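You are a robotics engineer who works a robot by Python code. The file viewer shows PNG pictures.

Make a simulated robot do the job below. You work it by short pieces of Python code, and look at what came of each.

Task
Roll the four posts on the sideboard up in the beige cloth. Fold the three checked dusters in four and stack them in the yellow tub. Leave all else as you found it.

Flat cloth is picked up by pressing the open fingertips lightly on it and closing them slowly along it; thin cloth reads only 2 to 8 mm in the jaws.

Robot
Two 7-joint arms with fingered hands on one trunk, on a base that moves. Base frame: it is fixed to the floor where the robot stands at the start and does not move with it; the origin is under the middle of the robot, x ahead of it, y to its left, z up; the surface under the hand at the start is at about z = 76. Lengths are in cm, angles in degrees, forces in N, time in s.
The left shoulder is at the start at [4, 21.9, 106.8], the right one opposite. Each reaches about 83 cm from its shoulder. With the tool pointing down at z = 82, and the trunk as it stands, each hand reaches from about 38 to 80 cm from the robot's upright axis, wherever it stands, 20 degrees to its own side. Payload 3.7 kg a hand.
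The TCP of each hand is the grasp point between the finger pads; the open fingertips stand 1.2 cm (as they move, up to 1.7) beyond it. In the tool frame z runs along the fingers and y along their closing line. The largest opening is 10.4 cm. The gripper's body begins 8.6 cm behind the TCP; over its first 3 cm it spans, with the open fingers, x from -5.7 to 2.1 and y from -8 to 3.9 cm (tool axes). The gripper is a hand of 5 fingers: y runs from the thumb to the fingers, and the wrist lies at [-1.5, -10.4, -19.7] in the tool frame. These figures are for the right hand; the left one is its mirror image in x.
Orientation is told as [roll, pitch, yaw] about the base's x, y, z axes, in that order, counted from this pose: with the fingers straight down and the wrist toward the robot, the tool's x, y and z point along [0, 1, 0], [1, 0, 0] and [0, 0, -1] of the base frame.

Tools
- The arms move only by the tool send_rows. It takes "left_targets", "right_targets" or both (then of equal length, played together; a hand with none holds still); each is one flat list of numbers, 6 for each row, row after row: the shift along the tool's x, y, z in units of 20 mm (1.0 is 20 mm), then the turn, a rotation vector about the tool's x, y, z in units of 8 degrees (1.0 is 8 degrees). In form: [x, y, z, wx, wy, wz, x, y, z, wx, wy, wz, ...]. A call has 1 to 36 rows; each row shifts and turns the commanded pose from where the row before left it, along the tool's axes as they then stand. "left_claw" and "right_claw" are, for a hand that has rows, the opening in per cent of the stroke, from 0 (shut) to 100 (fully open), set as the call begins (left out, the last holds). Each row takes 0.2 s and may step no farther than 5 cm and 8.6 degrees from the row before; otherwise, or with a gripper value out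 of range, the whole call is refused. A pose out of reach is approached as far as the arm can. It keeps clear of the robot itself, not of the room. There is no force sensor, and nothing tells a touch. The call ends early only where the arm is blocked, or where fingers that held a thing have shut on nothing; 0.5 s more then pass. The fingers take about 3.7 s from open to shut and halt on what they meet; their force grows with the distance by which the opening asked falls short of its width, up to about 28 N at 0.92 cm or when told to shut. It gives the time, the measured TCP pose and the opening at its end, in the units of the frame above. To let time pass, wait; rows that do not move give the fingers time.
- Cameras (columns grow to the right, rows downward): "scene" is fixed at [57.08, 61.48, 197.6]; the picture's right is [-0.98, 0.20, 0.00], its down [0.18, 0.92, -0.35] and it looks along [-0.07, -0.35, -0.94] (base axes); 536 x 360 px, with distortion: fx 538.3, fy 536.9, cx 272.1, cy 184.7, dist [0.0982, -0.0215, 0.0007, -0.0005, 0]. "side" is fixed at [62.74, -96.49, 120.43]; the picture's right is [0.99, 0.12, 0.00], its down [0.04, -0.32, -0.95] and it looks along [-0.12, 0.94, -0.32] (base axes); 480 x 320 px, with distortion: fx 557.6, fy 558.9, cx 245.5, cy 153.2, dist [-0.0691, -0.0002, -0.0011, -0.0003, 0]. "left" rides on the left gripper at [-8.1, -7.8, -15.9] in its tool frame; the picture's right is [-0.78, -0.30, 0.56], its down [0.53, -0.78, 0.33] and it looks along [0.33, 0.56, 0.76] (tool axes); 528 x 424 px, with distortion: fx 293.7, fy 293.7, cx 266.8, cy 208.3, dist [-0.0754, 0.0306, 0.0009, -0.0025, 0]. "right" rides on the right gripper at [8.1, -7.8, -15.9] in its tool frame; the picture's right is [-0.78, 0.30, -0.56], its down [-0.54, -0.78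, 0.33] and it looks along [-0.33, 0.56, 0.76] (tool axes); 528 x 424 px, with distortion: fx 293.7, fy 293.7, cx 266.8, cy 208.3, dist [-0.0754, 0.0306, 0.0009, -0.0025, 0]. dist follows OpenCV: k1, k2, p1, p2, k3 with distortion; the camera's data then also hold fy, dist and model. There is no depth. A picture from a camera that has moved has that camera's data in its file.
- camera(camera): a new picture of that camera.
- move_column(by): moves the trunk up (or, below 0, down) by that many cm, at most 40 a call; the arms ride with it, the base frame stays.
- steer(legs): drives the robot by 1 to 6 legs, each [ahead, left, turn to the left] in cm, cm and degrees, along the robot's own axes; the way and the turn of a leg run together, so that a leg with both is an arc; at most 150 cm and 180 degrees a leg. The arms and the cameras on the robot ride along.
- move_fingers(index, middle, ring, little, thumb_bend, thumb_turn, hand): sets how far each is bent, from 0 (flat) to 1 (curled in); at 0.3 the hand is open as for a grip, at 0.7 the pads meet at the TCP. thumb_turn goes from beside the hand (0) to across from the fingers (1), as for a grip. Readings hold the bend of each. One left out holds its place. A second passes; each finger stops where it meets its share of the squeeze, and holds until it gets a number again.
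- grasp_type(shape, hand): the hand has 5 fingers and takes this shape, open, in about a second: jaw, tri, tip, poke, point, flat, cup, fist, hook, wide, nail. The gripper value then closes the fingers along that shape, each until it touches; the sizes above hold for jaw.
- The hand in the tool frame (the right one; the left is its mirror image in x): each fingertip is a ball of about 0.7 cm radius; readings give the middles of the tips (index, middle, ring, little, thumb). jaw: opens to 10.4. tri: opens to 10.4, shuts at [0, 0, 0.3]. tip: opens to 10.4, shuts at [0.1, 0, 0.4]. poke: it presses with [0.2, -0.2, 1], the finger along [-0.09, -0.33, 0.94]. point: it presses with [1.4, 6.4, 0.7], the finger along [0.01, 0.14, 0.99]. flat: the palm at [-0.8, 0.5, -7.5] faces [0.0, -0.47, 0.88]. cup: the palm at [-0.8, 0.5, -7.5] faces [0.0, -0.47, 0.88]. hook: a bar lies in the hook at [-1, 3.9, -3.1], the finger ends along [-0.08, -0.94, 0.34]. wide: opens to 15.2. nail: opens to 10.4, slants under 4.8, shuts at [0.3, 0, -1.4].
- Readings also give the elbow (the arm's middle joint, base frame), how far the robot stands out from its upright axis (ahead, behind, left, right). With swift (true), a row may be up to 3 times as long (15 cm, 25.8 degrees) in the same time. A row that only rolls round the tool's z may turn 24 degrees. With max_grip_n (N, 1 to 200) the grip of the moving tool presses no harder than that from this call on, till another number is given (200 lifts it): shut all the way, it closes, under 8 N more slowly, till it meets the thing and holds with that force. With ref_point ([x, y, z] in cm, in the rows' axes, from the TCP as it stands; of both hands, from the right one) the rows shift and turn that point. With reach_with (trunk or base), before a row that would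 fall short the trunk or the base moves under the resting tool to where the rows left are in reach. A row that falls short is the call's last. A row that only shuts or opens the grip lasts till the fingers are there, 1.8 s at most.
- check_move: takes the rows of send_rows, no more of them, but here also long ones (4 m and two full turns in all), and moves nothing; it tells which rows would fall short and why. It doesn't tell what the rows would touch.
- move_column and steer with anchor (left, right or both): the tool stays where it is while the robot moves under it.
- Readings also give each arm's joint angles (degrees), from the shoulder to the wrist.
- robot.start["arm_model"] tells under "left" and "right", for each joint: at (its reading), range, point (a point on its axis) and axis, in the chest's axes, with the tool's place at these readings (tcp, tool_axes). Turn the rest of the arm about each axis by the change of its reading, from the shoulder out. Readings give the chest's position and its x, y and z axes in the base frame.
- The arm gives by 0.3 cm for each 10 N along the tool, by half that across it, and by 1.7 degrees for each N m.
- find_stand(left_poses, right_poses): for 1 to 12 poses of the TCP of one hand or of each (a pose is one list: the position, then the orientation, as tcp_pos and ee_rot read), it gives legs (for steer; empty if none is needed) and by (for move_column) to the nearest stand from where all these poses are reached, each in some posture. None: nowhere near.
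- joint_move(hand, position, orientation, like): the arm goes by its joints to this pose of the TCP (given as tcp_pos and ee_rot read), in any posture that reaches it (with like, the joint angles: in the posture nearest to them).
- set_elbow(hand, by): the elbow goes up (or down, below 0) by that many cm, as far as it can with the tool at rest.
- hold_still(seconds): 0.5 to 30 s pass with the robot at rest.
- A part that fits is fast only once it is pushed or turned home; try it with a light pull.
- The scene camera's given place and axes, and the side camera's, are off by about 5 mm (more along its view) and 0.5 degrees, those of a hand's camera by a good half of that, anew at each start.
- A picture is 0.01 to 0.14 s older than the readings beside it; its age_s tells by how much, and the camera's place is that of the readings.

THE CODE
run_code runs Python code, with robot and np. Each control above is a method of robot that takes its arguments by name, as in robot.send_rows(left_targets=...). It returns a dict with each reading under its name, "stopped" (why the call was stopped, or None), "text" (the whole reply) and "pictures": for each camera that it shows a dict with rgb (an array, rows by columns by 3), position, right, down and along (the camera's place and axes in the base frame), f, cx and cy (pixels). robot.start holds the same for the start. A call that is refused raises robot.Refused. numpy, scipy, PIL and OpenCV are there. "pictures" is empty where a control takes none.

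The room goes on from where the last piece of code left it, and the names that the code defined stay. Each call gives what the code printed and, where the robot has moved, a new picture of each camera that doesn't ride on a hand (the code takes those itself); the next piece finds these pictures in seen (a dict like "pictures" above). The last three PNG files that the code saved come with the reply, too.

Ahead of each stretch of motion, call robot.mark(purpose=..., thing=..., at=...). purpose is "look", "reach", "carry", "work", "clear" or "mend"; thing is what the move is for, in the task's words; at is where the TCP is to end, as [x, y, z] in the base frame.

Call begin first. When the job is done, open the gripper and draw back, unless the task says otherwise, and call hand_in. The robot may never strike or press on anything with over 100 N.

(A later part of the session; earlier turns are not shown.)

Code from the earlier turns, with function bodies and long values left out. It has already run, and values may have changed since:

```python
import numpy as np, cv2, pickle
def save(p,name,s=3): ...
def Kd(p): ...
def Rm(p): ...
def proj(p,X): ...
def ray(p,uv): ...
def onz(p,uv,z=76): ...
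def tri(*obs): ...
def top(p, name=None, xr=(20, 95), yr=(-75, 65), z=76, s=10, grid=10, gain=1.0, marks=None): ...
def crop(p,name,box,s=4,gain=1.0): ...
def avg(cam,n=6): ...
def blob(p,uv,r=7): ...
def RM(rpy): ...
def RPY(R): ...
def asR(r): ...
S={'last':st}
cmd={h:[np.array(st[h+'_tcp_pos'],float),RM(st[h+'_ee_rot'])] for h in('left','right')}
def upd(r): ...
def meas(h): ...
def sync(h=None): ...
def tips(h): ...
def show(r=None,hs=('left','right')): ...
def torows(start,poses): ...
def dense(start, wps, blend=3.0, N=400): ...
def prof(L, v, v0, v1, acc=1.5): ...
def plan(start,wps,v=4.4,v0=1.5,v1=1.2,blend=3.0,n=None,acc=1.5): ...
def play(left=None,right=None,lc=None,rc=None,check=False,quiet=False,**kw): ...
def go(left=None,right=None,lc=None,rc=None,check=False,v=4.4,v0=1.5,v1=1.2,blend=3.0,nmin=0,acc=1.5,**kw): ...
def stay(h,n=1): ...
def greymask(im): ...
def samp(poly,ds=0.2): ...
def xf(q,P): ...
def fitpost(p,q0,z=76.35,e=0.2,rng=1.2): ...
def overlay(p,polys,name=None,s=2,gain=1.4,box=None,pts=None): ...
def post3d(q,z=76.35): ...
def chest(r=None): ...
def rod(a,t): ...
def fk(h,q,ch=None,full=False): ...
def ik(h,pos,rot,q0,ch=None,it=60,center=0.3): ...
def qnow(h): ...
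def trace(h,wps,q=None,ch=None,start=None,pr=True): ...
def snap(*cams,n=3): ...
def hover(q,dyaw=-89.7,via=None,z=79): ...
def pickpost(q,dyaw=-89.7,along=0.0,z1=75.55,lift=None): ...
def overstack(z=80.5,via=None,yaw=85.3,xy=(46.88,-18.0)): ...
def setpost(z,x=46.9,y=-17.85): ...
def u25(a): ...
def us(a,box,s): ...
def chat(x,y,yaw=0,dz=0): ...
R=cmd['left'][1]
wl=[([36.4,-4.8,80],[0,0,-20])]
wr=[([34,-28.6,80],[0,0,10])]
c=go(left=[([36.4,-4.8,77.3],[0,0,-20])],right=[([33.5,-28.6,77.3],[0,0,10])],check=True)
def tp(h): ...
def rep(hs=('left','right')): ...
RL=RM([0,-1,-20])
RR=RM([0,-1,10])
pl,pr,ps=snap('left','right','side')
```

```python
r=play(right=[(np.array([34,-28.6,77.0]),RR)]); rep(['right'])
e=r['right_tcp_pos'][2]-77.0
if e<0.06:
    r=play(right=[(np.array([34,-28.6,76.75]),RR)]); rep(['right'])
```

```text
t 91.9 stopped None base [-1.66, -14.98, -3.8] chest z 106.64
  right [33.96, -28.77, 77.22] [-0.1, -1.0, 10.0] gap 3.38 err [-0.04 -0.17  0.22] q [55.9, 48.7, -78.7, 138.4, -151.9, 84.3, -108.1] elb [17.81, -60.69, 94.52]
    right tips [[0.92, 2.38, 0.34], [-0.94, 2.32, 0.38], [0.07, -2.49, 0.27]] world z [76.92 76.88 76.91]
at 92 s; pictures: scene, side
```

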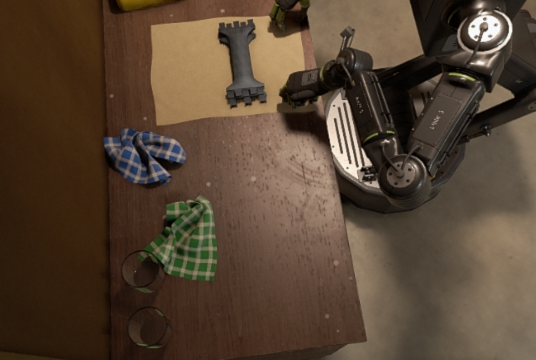

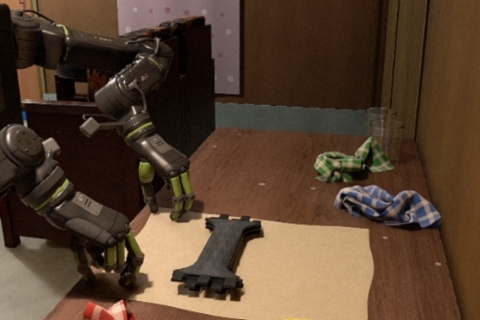

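```python
def closerows(h,shift,n=6,dz=0):
    p,R=cmd[h]; d=R[:,1]*[1,1,0]; d/=np.linalg.norm(d)
    return [(p+d*shift*min(1,(i+1)/(n-1))+[0,0,dz*(i+1)/n],R) for i in range(n)]
r=play(left=closerows('left',1.5),right=closerows('right',1.5),lc=0,rc=0,max_grip_n=15); rep()
pl,pr,ps=snap('left','right','side')
overlay(pl,[],'a.png',5,box=(170,150,370,350),pts=tips('left')[[0,1,4]],gain=1.1)
overlay(pr,[],'b.png',5,box=(170,150,370,350),pts=tips('right')[[0,1,4]],gain=1.8)
overlay(ps,[],'c.png',7,box=(70,170,220,320))
```

```text
t 93.7 stopped None base [-1.65, -14.98, -3.8] chest z 106.63
  left [37.84, -5.36, 77.62] [0.0, -1.1, -20.0] gap 0.0 err [-0.07 -0.05  0.32] q [69.5, 51.4, -90.3, 134.7, 33.1, -74.4, 73.6] elb [25.1, 28.8, 99.21]
  right [35.5, -28.42, 77.26] [0.0, -1.1, 10.0] gap 0.0 err [ 0.02 -0.08  0.26] q [56.9, 47.4, -78.2, 135.4, -150.7, 83.1, -109.3] elb [18.5, -60.29, 94.5]
    left tips [[-0.87, 0.01, 0.28], [0.81, 0.37, 0.51], [-0.03, -0.9, 0.43]] world z [77.34 77.12 77.17]
    right tips [[0.89, 0.33, 0.46], [-0.85, 0.28, 0.44], [-0.05, -1.0, 0.33]] world z [76.81 76.83 76.91]
at 95 s; pictures: scene, side, a.png, b.png, c.png
```

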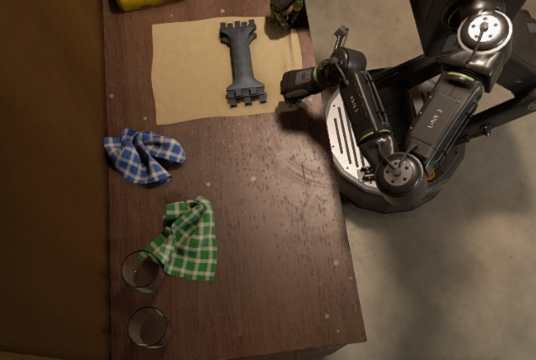

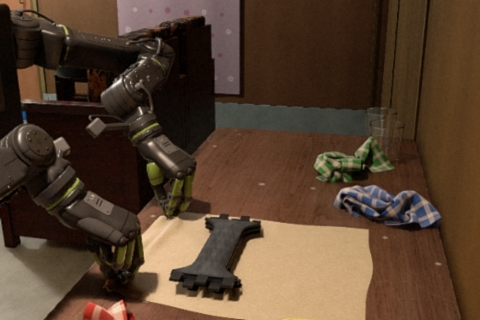

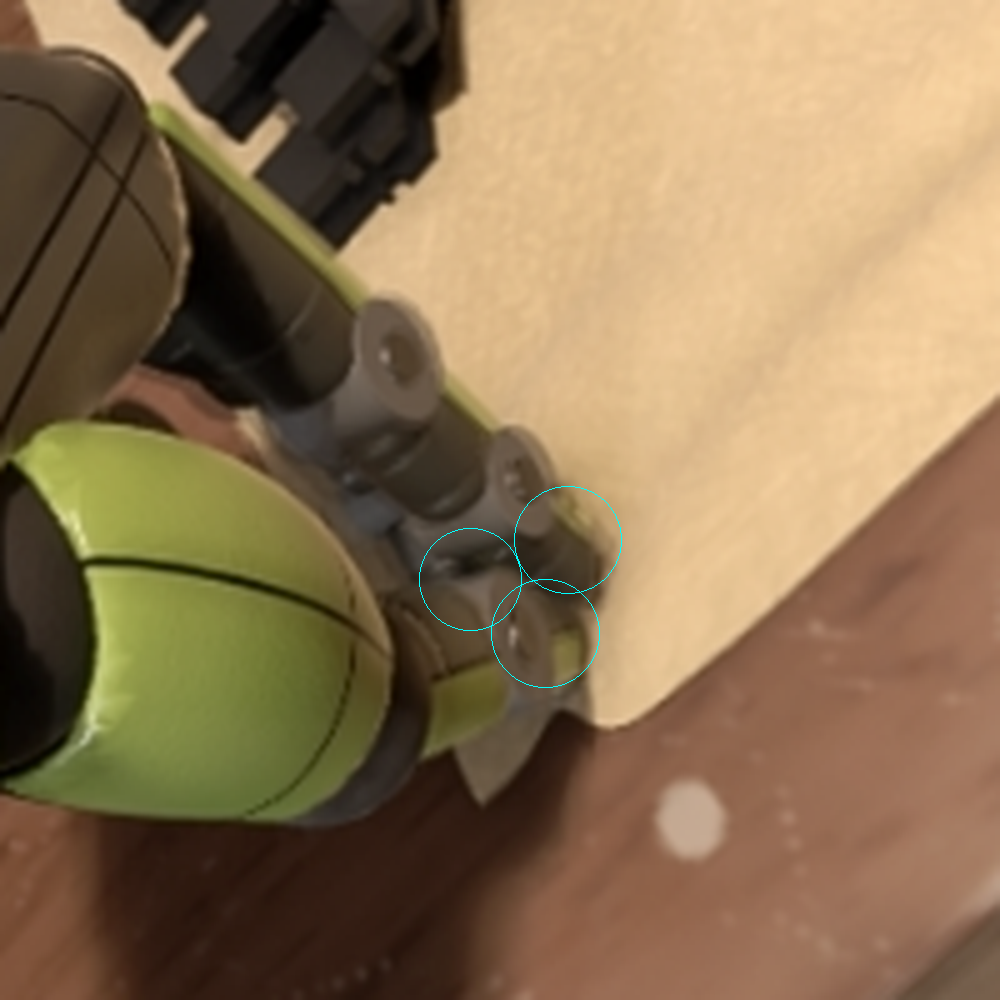

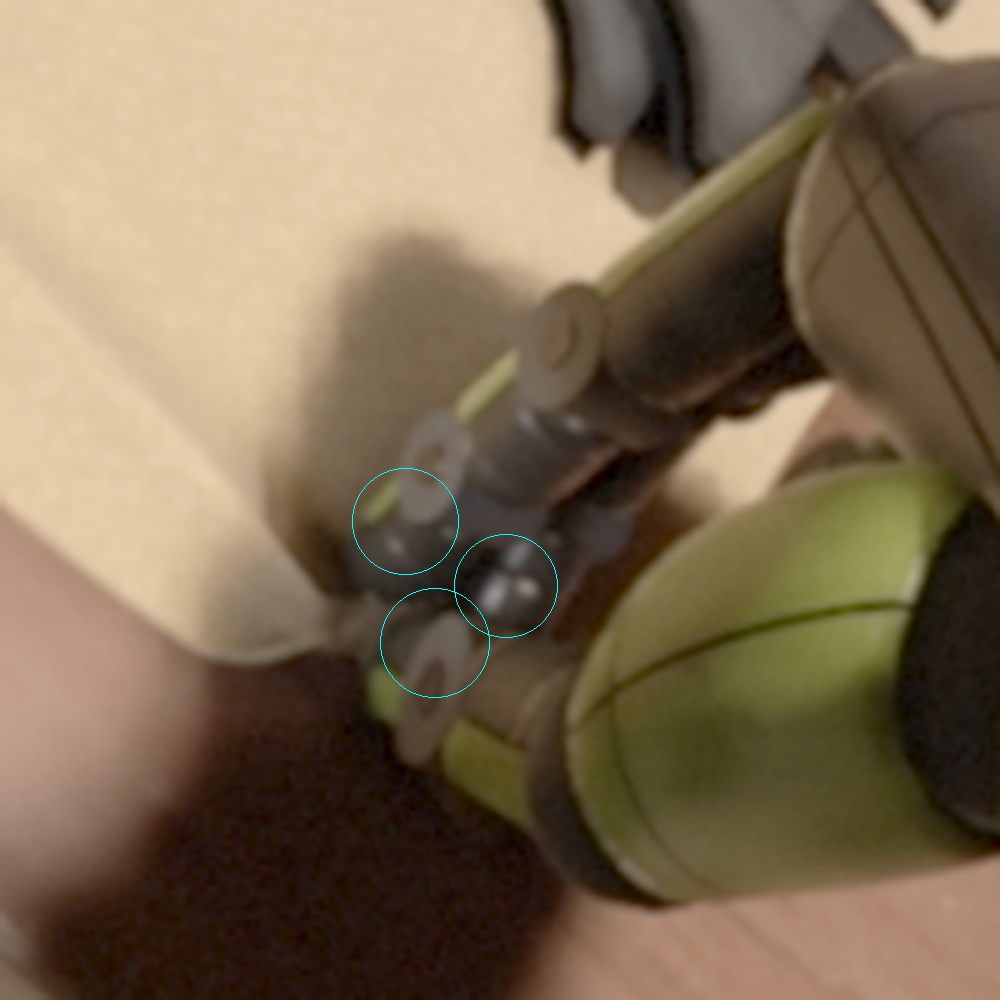

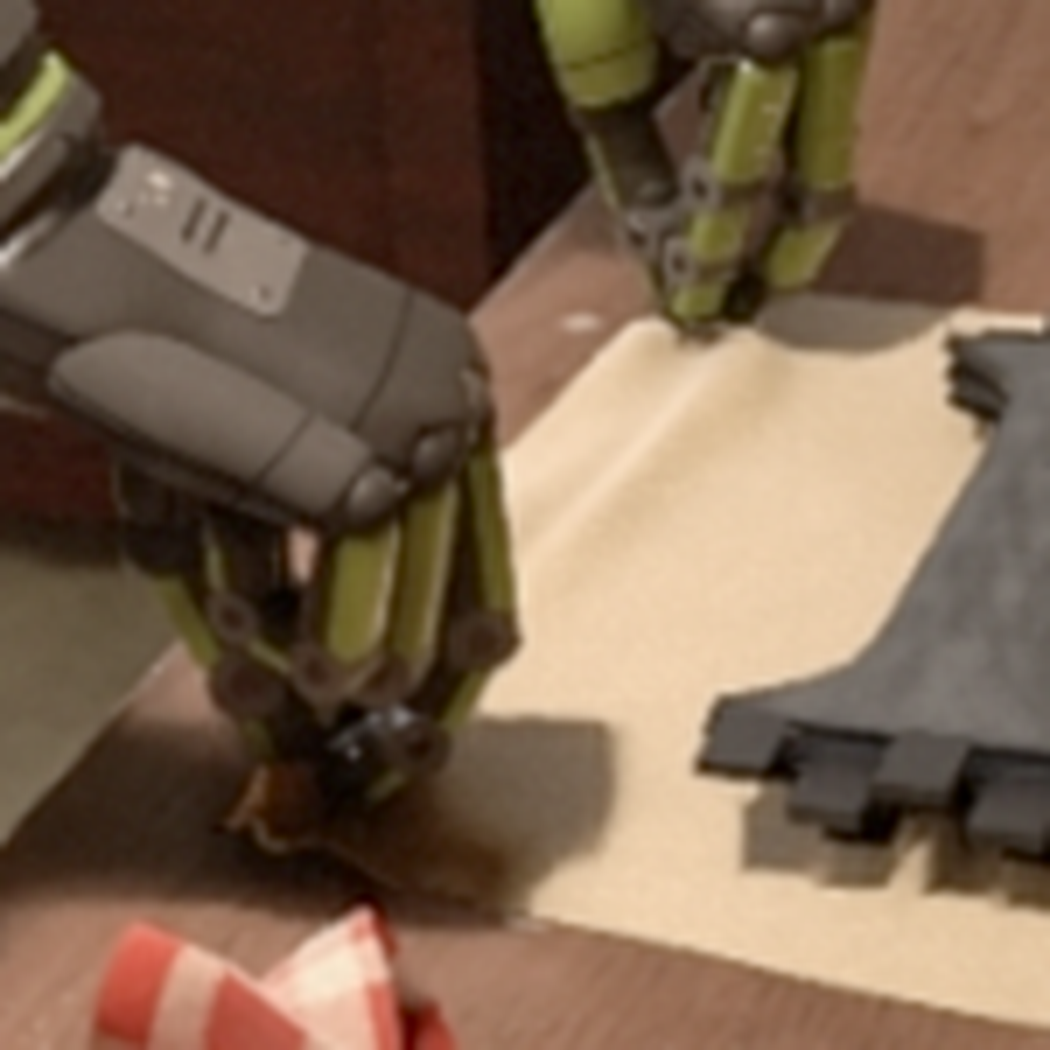

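```python
robot.mark(purpose='work',thing='beige cloth',at=[53,-6,80.5])
pL,pR=cmd['left'][0].copy(),cmd['right'][0].copy()
r=go(left=[(pL+[0.6,0,3],RL)],right=[(pR+[0.6,0,3.2],RR)],v=1.2,v0=0.6,v1=0.8); rep()
pl,pr,ps=snap('left','right','side')
overlay(pl,[],'a.png',4,box=(150,130,400,380),gain=1.1)
overlay(pr,[],'b.png',4,box=(130,130,380,380),gain=1.6)
overlay(ps,[],'c.png',6,box=(70,150,260,320))
```

```text
t 97.2 stopped None base [-1.65, -14.98, -3.8] chest z 106.61
  left [38.5, -5.44, 80.27] [0.1, -0.9, -19.9] gap 0.0 err [-0.01 -0.13 -0.03] q [74.1, 51.3, -88.7, 135.2, 39.1, -76.0, 72.6] elb [25.69, 28.79, 100.9]
  right [36.07, -28.46, 80.18] [0.0, -0.9, 10.0] gap 0.0 err [-0.01 -0.12 -0.02] q [60.8, 47.0, -75.3, 136.4, -144.6, 86.0, -110.1] elb [19.4, -60.2, 95.91]
    left tips [[-0.92, 0.25, 0.4], [0.89, 0.32, 0.45], [0.03, -0.46, 0.26]] world z [79.87 79.83 80.  ]
    right tips [[0.85, 0.22, 0.35], [-0.74, 0.26, 0.41], [0.07, -0.94, 0.34]] world z [79.83 79.77 79.83]
at 98 s; pictures: scene, side, a.png, b.png, c.png
```

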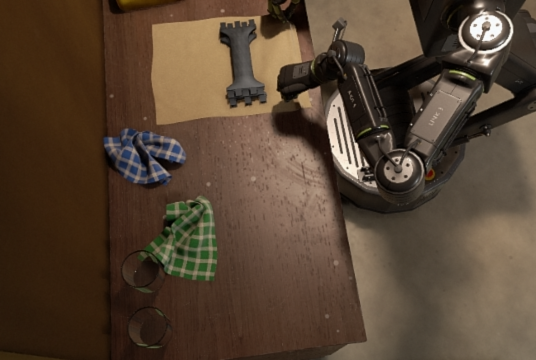

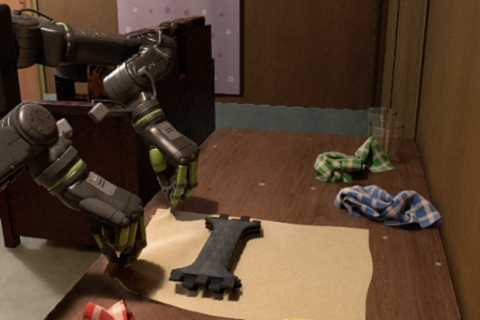

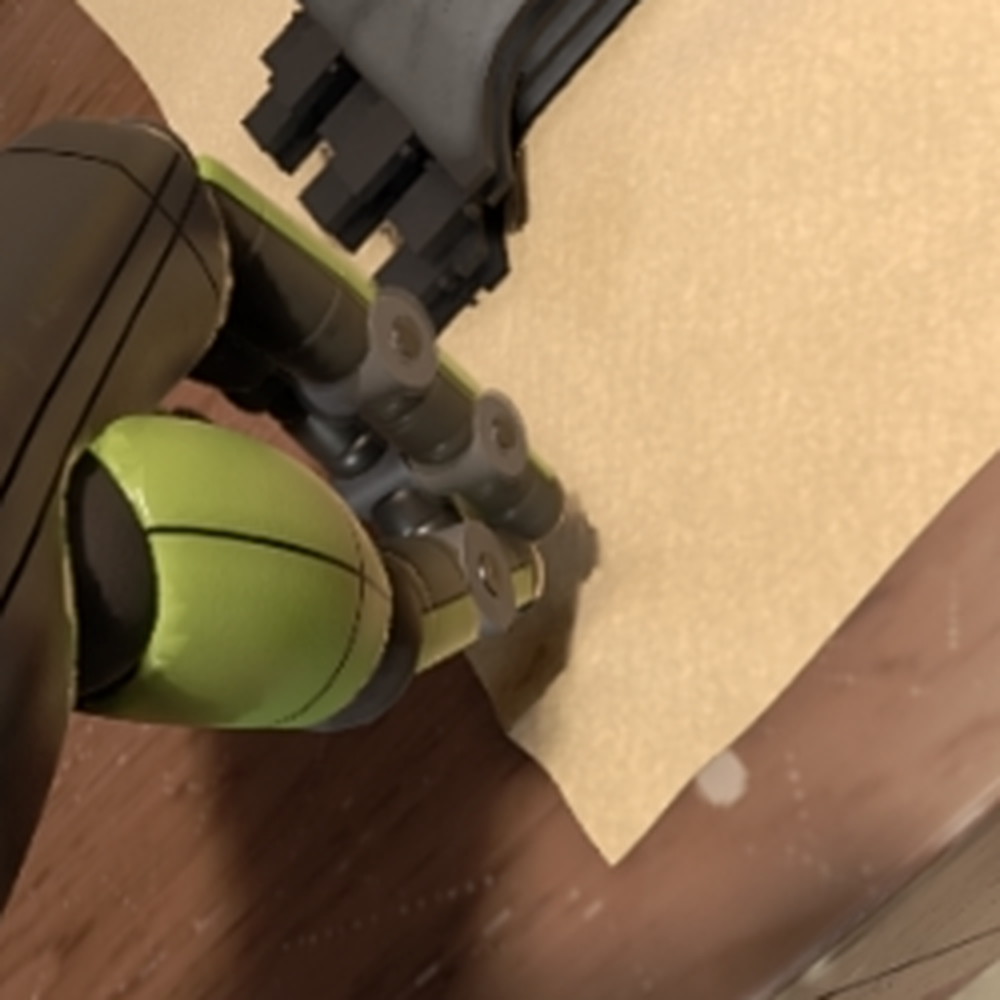

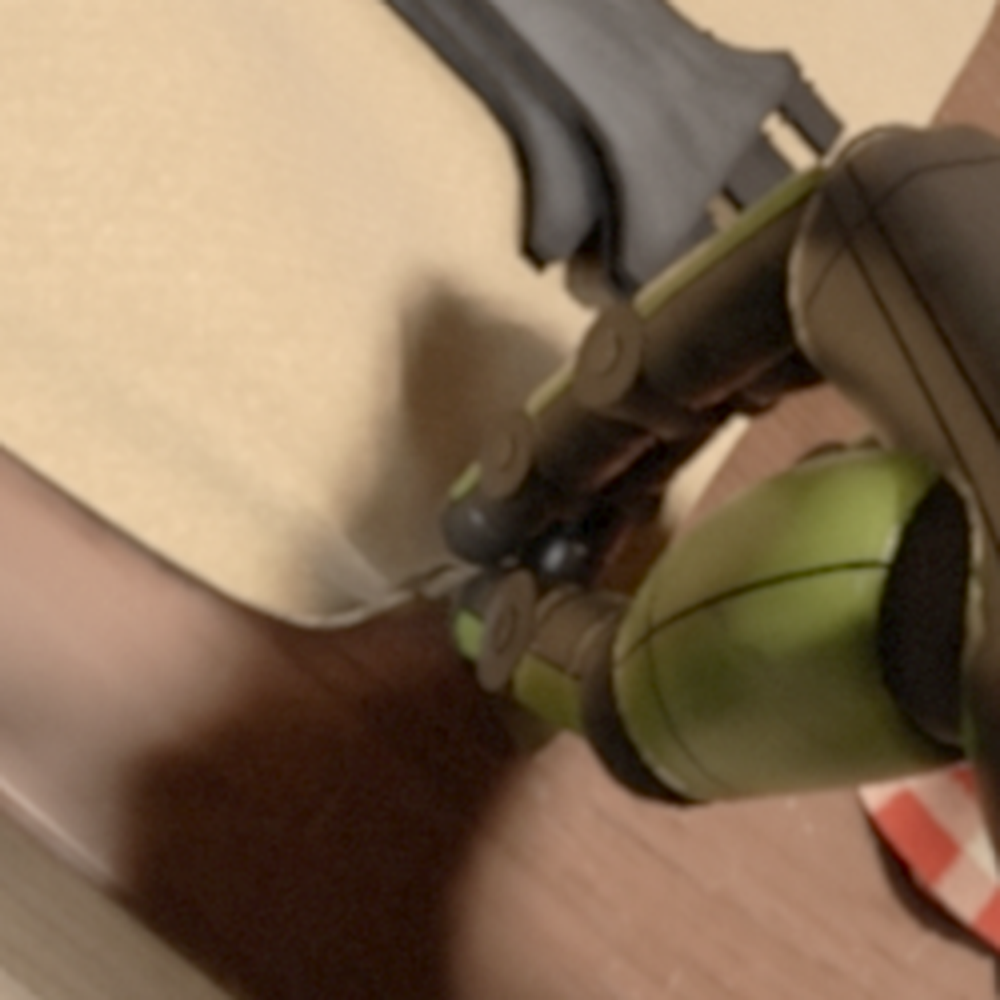

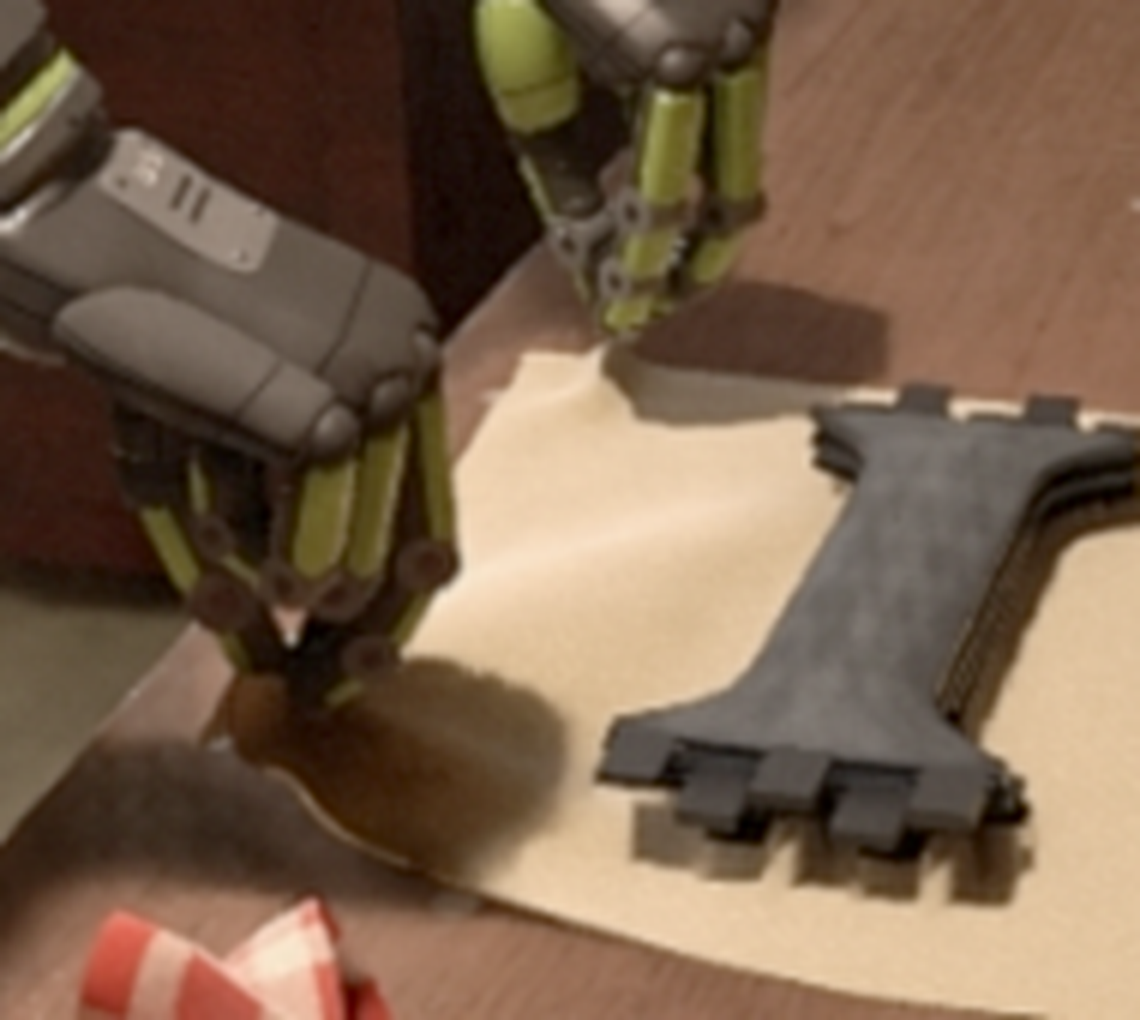

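```python
top(pl,'a.png',xr=(27,57),yr=(-22,8),s=30,z=76.3,grid=2,marks=tp('left'))
bx=(150,130)
for a in[(612,863),(720,750),(850,605),(990,462),(510,735)]: print(onz(pl,us(a,bx,4),76.3).round(2))
overlay(pr,[],'b.png',8,box=(190,220,310,330),gain=2.4)
```

```text
[34.57 -2.2  76.3 ]
[34.53 -5.   76.3 ]
[34.56 -8.32 76.3 ]
[ 34.41 -11.6   76.3 ]
[37.62 -2.08 76.3 ]
at 98 s; pictures: a.png, b.png
```

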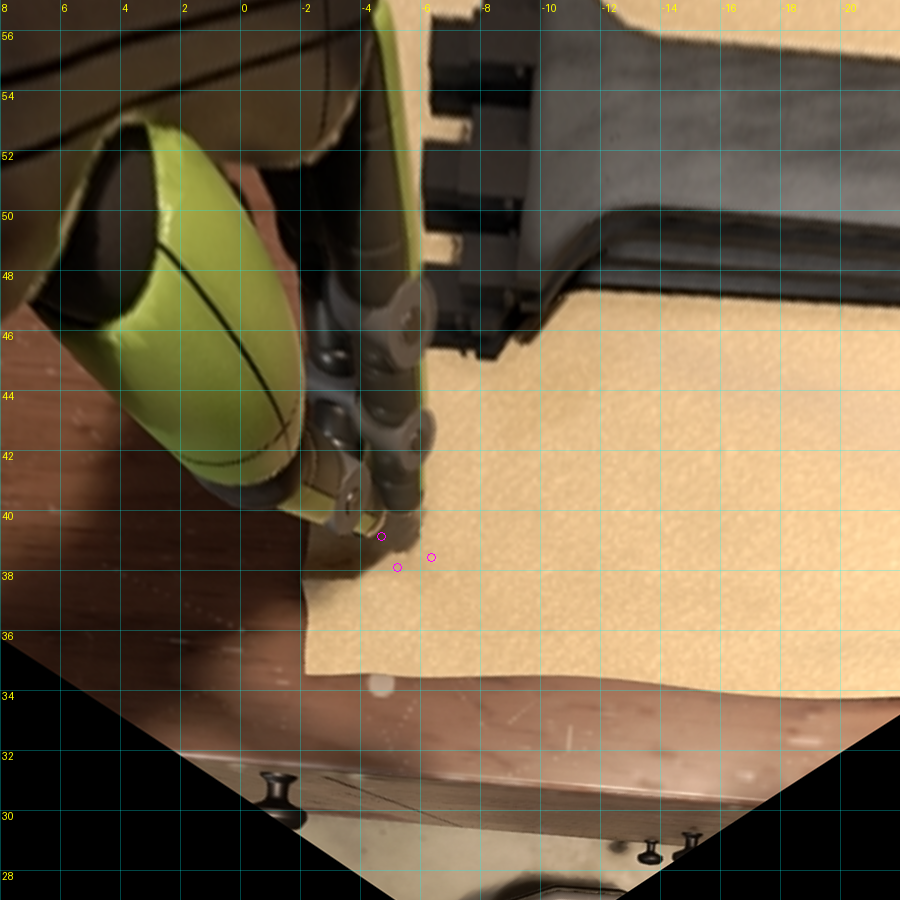

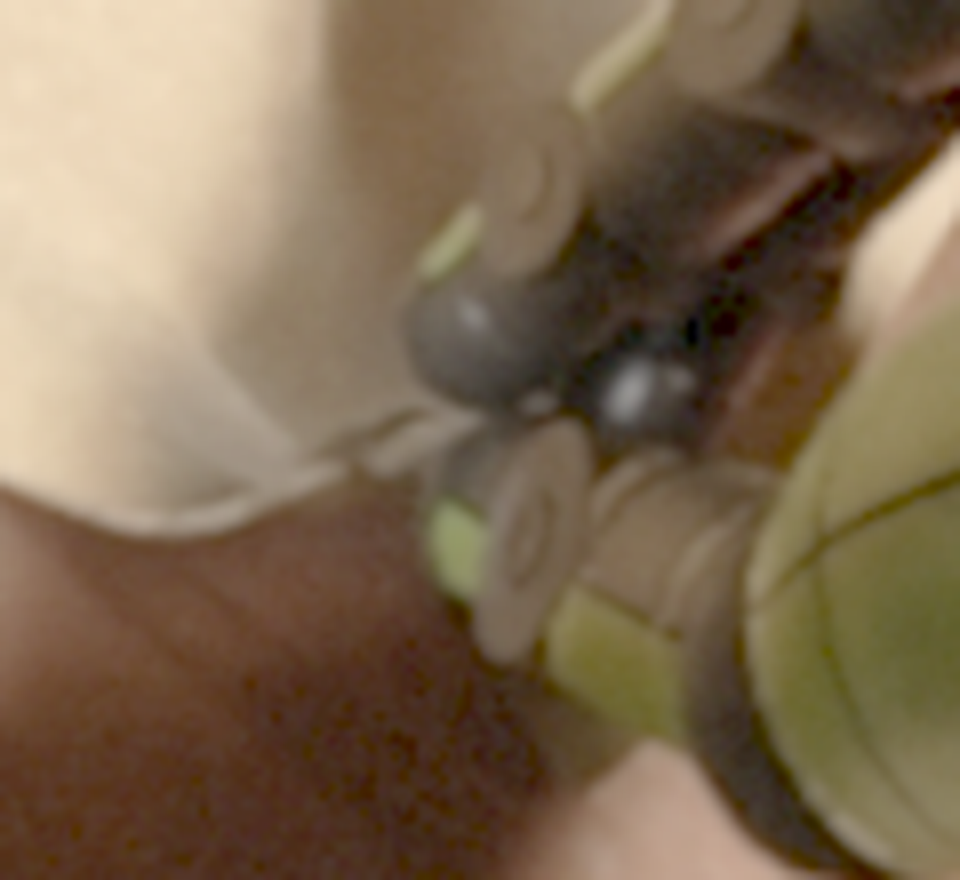

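```python
robot.mark(purpose='mend',thing='beige cloth',at=[36.5,-5.3,77.2])
RL=RM([0,-4,-20])
r=play(left=[(np.array(p),RL) for p in([38,-5.4,80.3],[37.3,-5.4,80.1],[36.7,-5.4,79.6],[36.45,-5.4,78.9],[36.4,-5.4,78.2],[36.4,-5.4,77.7],[36.4,-5.4,77.35],[36.4,-5.4,77.15])],lc=42); rep(['left'])
pl=snap('left'); overlay(pl,[],'a.png',5,box=(170,150,370,350),pts=tips('left')[[0,1,4]],gain=1.1)
r=play(left=closerows('left',1.8,7),lc=0,max_grip_n=15); rep(['left'])
pl,ps=snap('left','side'); overlay(pl,[],'b.png',5,box=(170,150,370,350),gain=1.1)
overlay(ps,[],'c.png',6,box=(70,150,260,320))
```

```text
t 100.3 stopped None base [-1.66, -14.98, -3.8] chest z 106.61
  left [36.33, -5.59, 77.6] [-0.1, -3.9, -20.0] gap 4.32 err [-0.07 -0.19  0.45] q [67.5, 52.0, -91.6, 138.8, 26.6, -76.2, 77.2] elb [24.59, 29.09, 98.6]
    left tips [[-0.92, 2.89, 0.39], [0.82, 2.9, 0.42], [-0.04, -3.01, 0.29]] world z [77.41 77.38 77.11]
t 102.2 stopped None base [-1.65, -14.98, -3.8] chest z 106.66
  left [37.88, -6.19, 77.59] [-0.2, -3.3, -20.0] gap 1.54 err [-0.21 -0.17  0.44] q [69.4, 50.3, -91.8, 135.2, 29.2, -74.5, 76.2] elb [25.51, 28.4, 98.98]
    left tips [[-0.88, 0.28, 0.44], [0.82, -0.02, 0.48], [-0.02, -3.72, 0.24]] world z [77.17 77.11 77.14]
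at 102 s; pictures: scene, side, a.png, b.png, c.png
```

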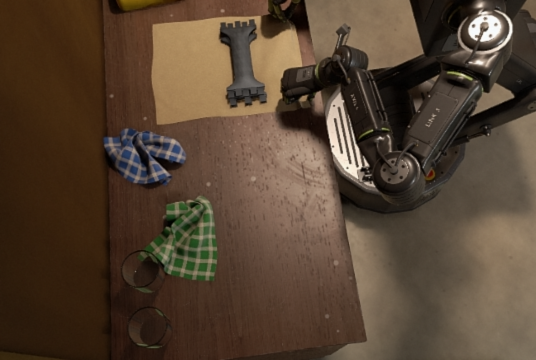

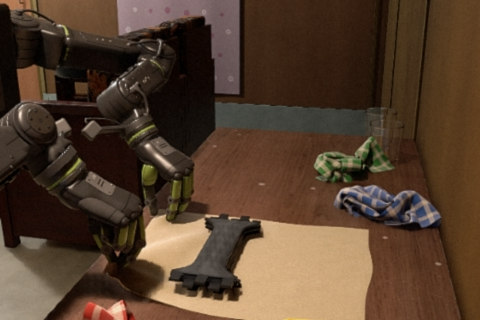

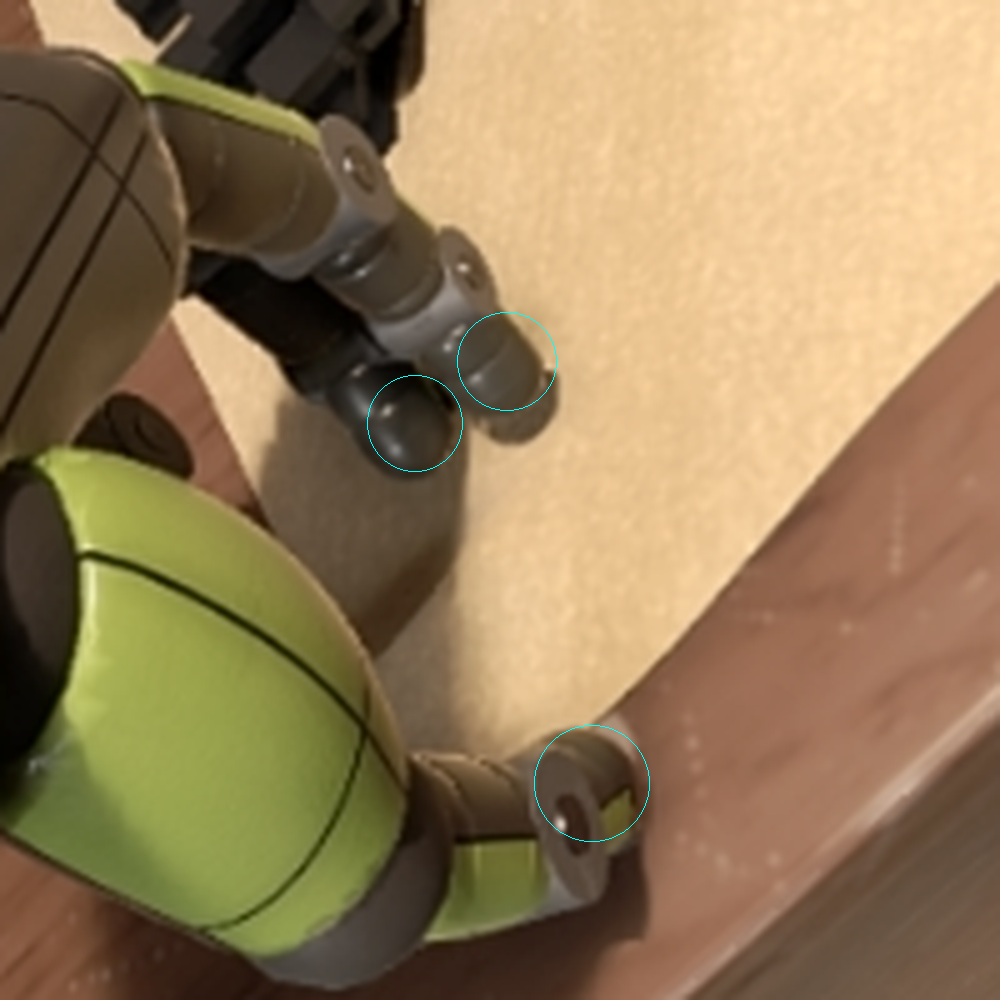

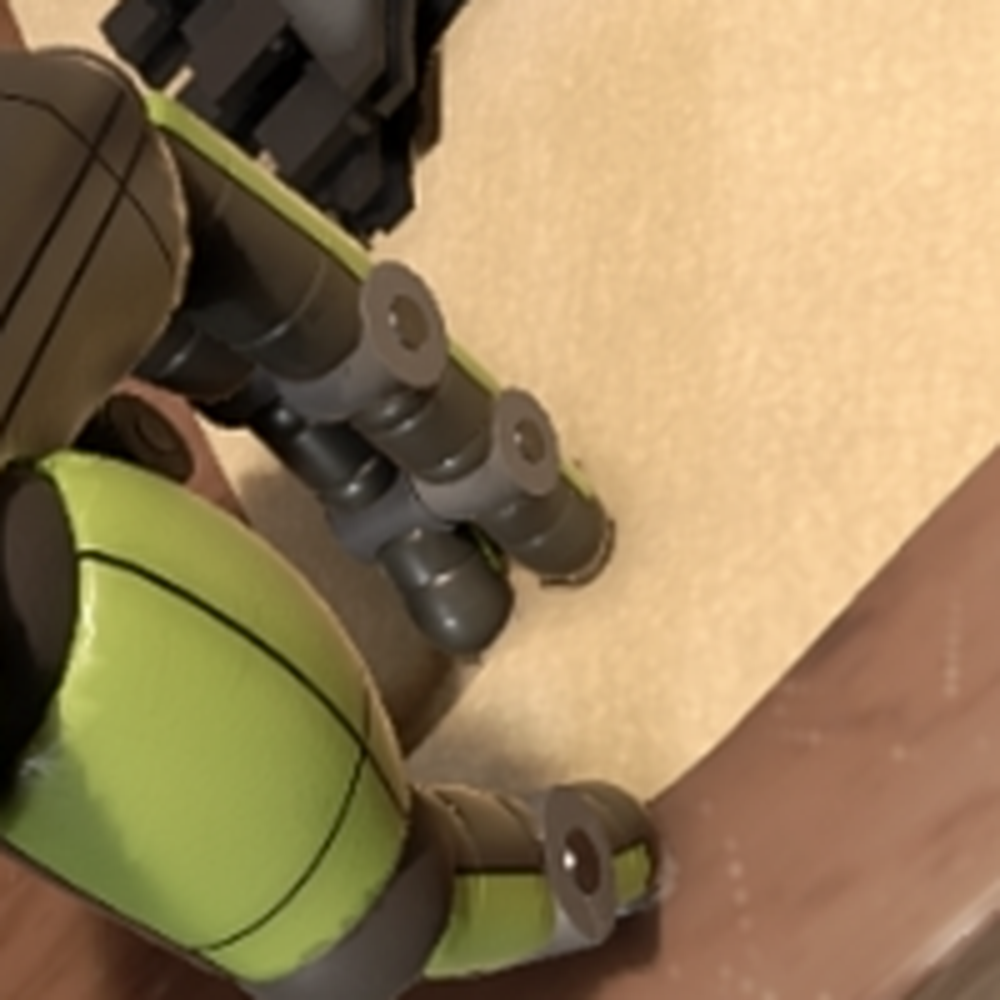

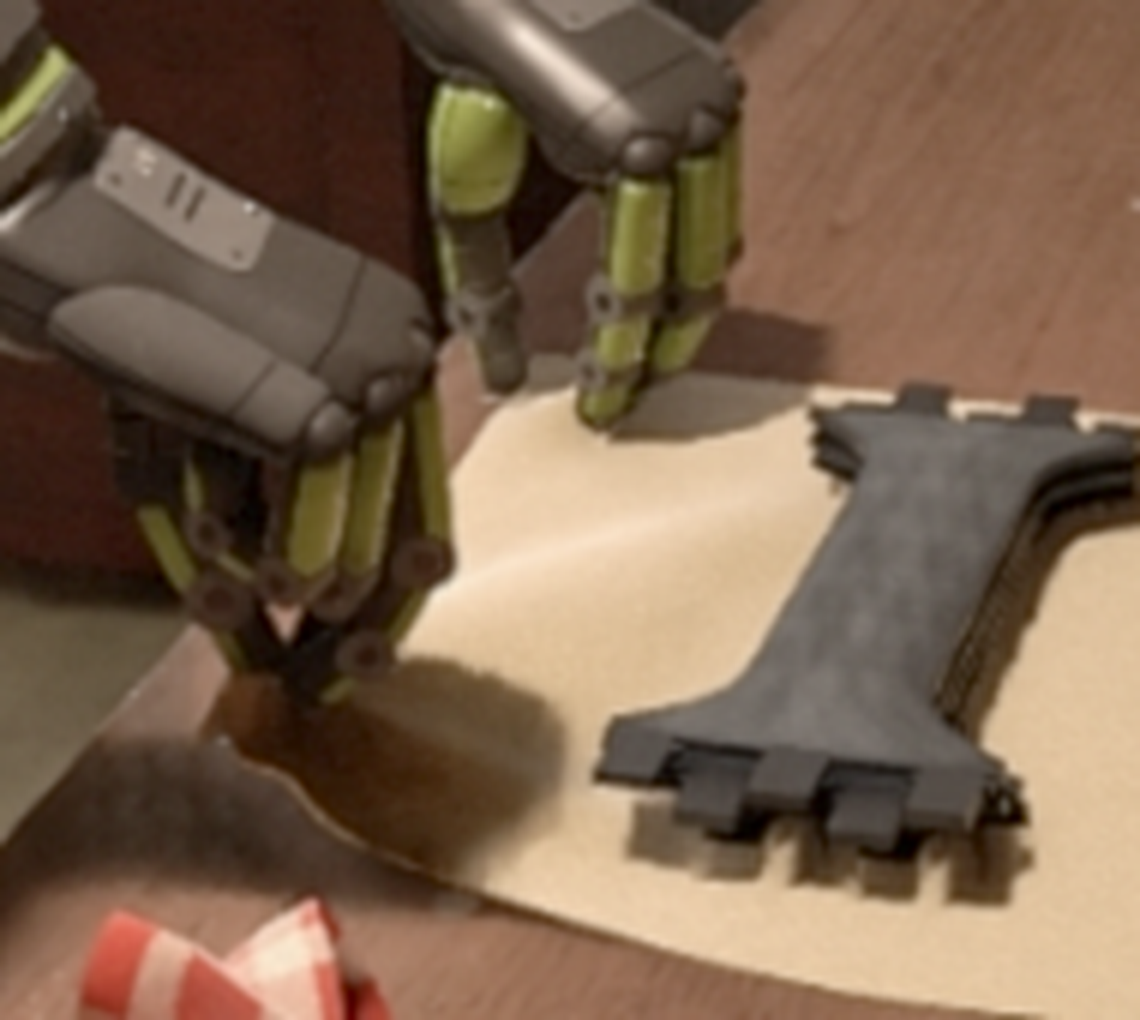

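```python
p=cmd['left'][0].copy()
r=play(left=[(np.r_[p[:2],77.42],RL)]*4); rep(['left'])
pl,ps=snap('left','side'); overlay(pl,[],'b.png',5,box=(170,150,370,350),gain=1.1)
overlay(ps,[],'c.png',6,box=(70,150,260,320))
```

```text
t 103.5 stopped None base [-1.65, -14.98, -3.8] chest z 106.67
  left [38.06, -6.14, 77.45] [0.0, -3.9, -19.9] gap 0.1 err [-0.03 -0.12  0.03] q [69.0, 50.4, -92.0, 135.3, 28.0, -74.5, 76.5] elb [25.39, 28.41, 98.9]
    left tips [[-0.91, -0.32, 0.13], [1.04, -0.66, 0.13], [-0.06, -1.67, 0.14]] world z [77.3  77.28 77.2 ]
at 104 s; pictures: scene, side, b.png, c.png
```

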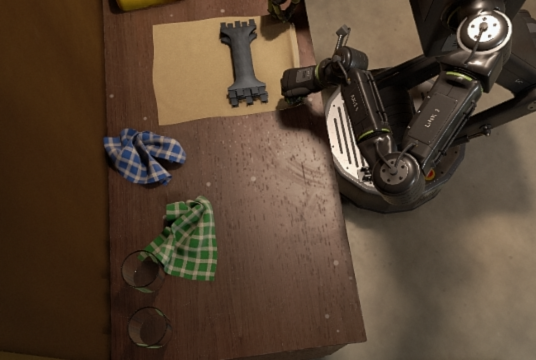

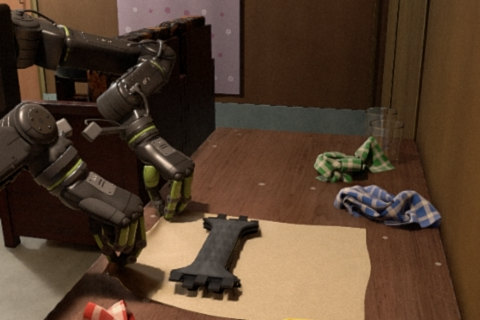

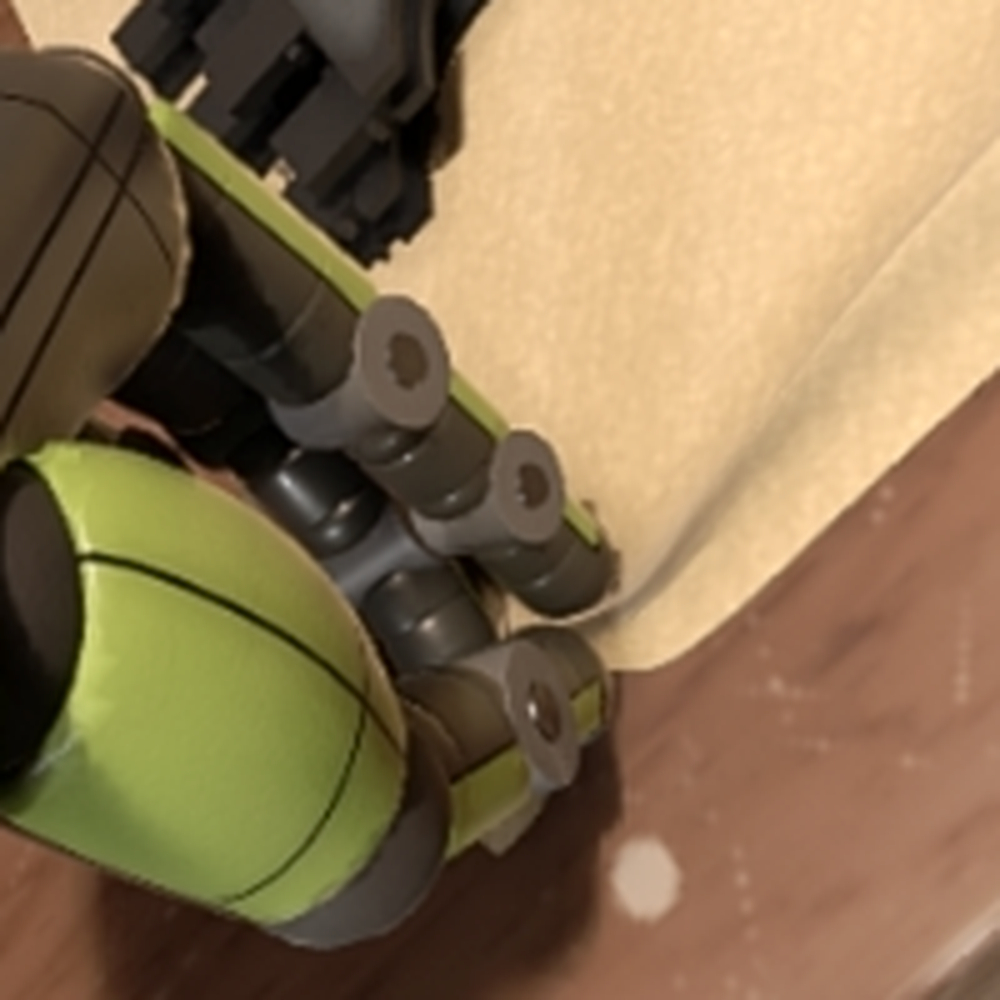

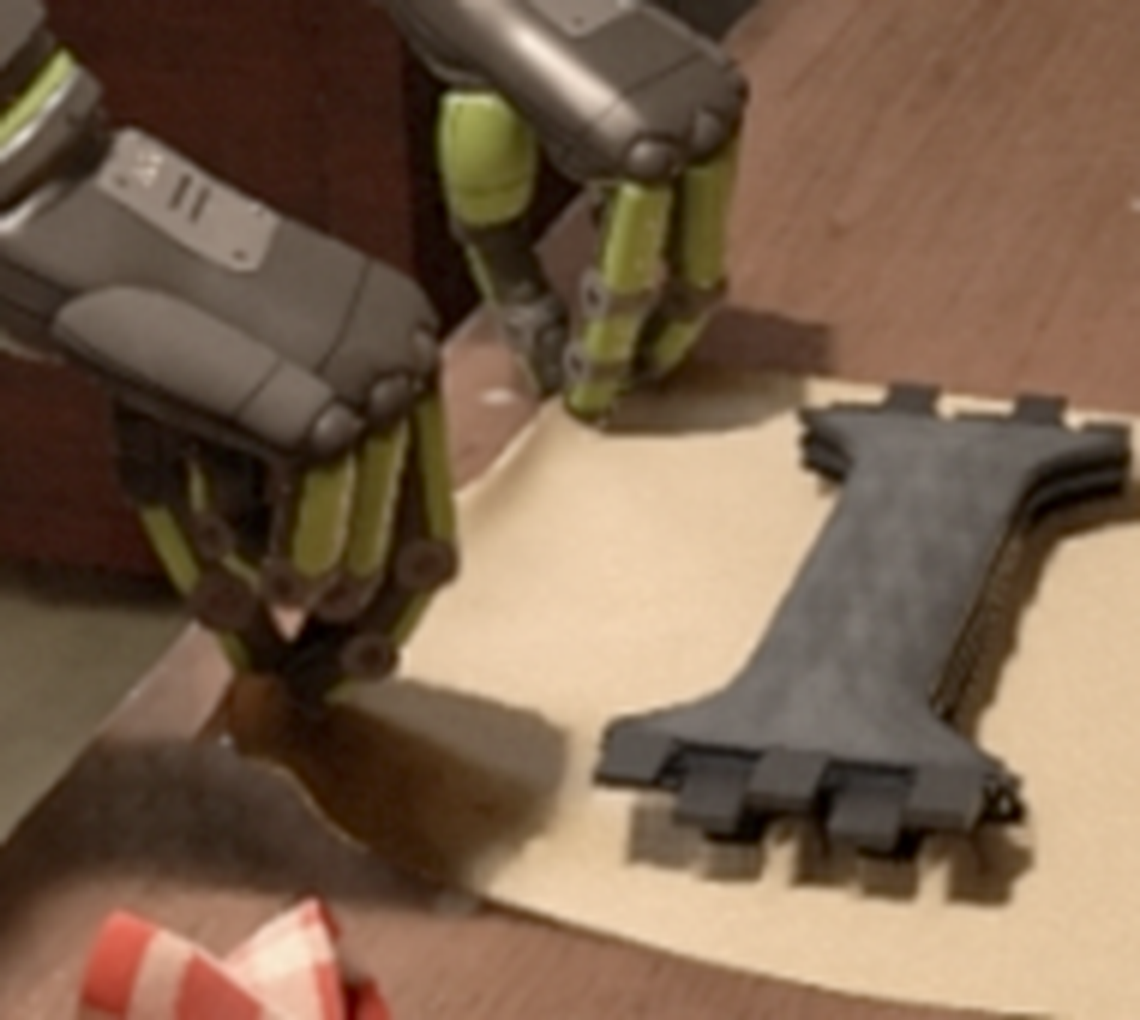

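```python
robot.mark(purpose='work',thing='beige cloth',at=[50.6,-6.7,80.8])
wl=[([38.5,-6.1,80.2],[0,-2,-20]),([41,-6.1,83],[0,5,-20]),([45.2,-6.3,84.3],[0,12,-20])]
wr=[([37.2,-28.7,82],[0,0,10]),([40,-29.1,84],[0,5,10]),([44,-29.7,84.6],[0,12,10])]
c=go(left=wl,right=wr,check=True,v=1.6)
if 'every row' in c['text']:
    r=go(left=wl,right=wr,v=1.6,v0=0.6,v1=0.9,acc=0.5,blend=2); rep()
pl,pr,ps=snap('left','right','side')
overlay(pl,[],'a.png',2.3,gain=1.1)
overlay(pr,[],'b.png',2.3,gain=1.3)
overlay(ps,[],'c.png',5,box=(70,120,330,320))
```

```text
every row is in reach
left fingertips at the last pose, as now bent (base frame): [[44.5, -7.2, 84.2], [44.8, -5.2, 84.3], [46.7, -4.3, 90.7], [47.1, -3.2, 91.3], [43.5, -5.9, 84.5]]
right fingertips at the last pose, as now bent (base frame): [[43.9, -28.9, 84.1], [44.3, -30.4, 84.1], [45.3, -32.1, 91.0], [45.5, -33.3, 91.5], [43.0, -29.8, 84.5]]
t 105.8 stopped None base [-1.65, -14.98, -3.8] chest z 106.59
  left [45.11, -6.49, 84.29] [-0.3, 12.0, -19.9] gap 0.0 err [-0.09 -0.19 -0.01] q [84.0, 41.8, -84.0, 112.2, 66.2, -78.7, 55.7] elb [29.69, 24.6, 104.2]
  right [44.05, -29.71, 84.52] [0.3, 12.2, 10.1] gap 0.0 err [ 0.05 -0.01 -0.08] q [72.7, 39.3, -69.4, 111.1, -119.2, 88.2, -127.6] elb [24.02, -57.29, 99.7]
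    left tips [[-0.91, -0.13, 0.22], [1.02, -0.8, 0.01], [-0.14, -1.55, 0.18]] world z [84.11 84.44 84.44]
    right tips [[0.85, 0.22, 0.35], [-0.74, 0.26, 0.41], [0.07, -0.94, 0.34]] world z [84.14 84.06 84.39]
at 106 s; pictures: scene, side, a.png, b.png, c.png
```

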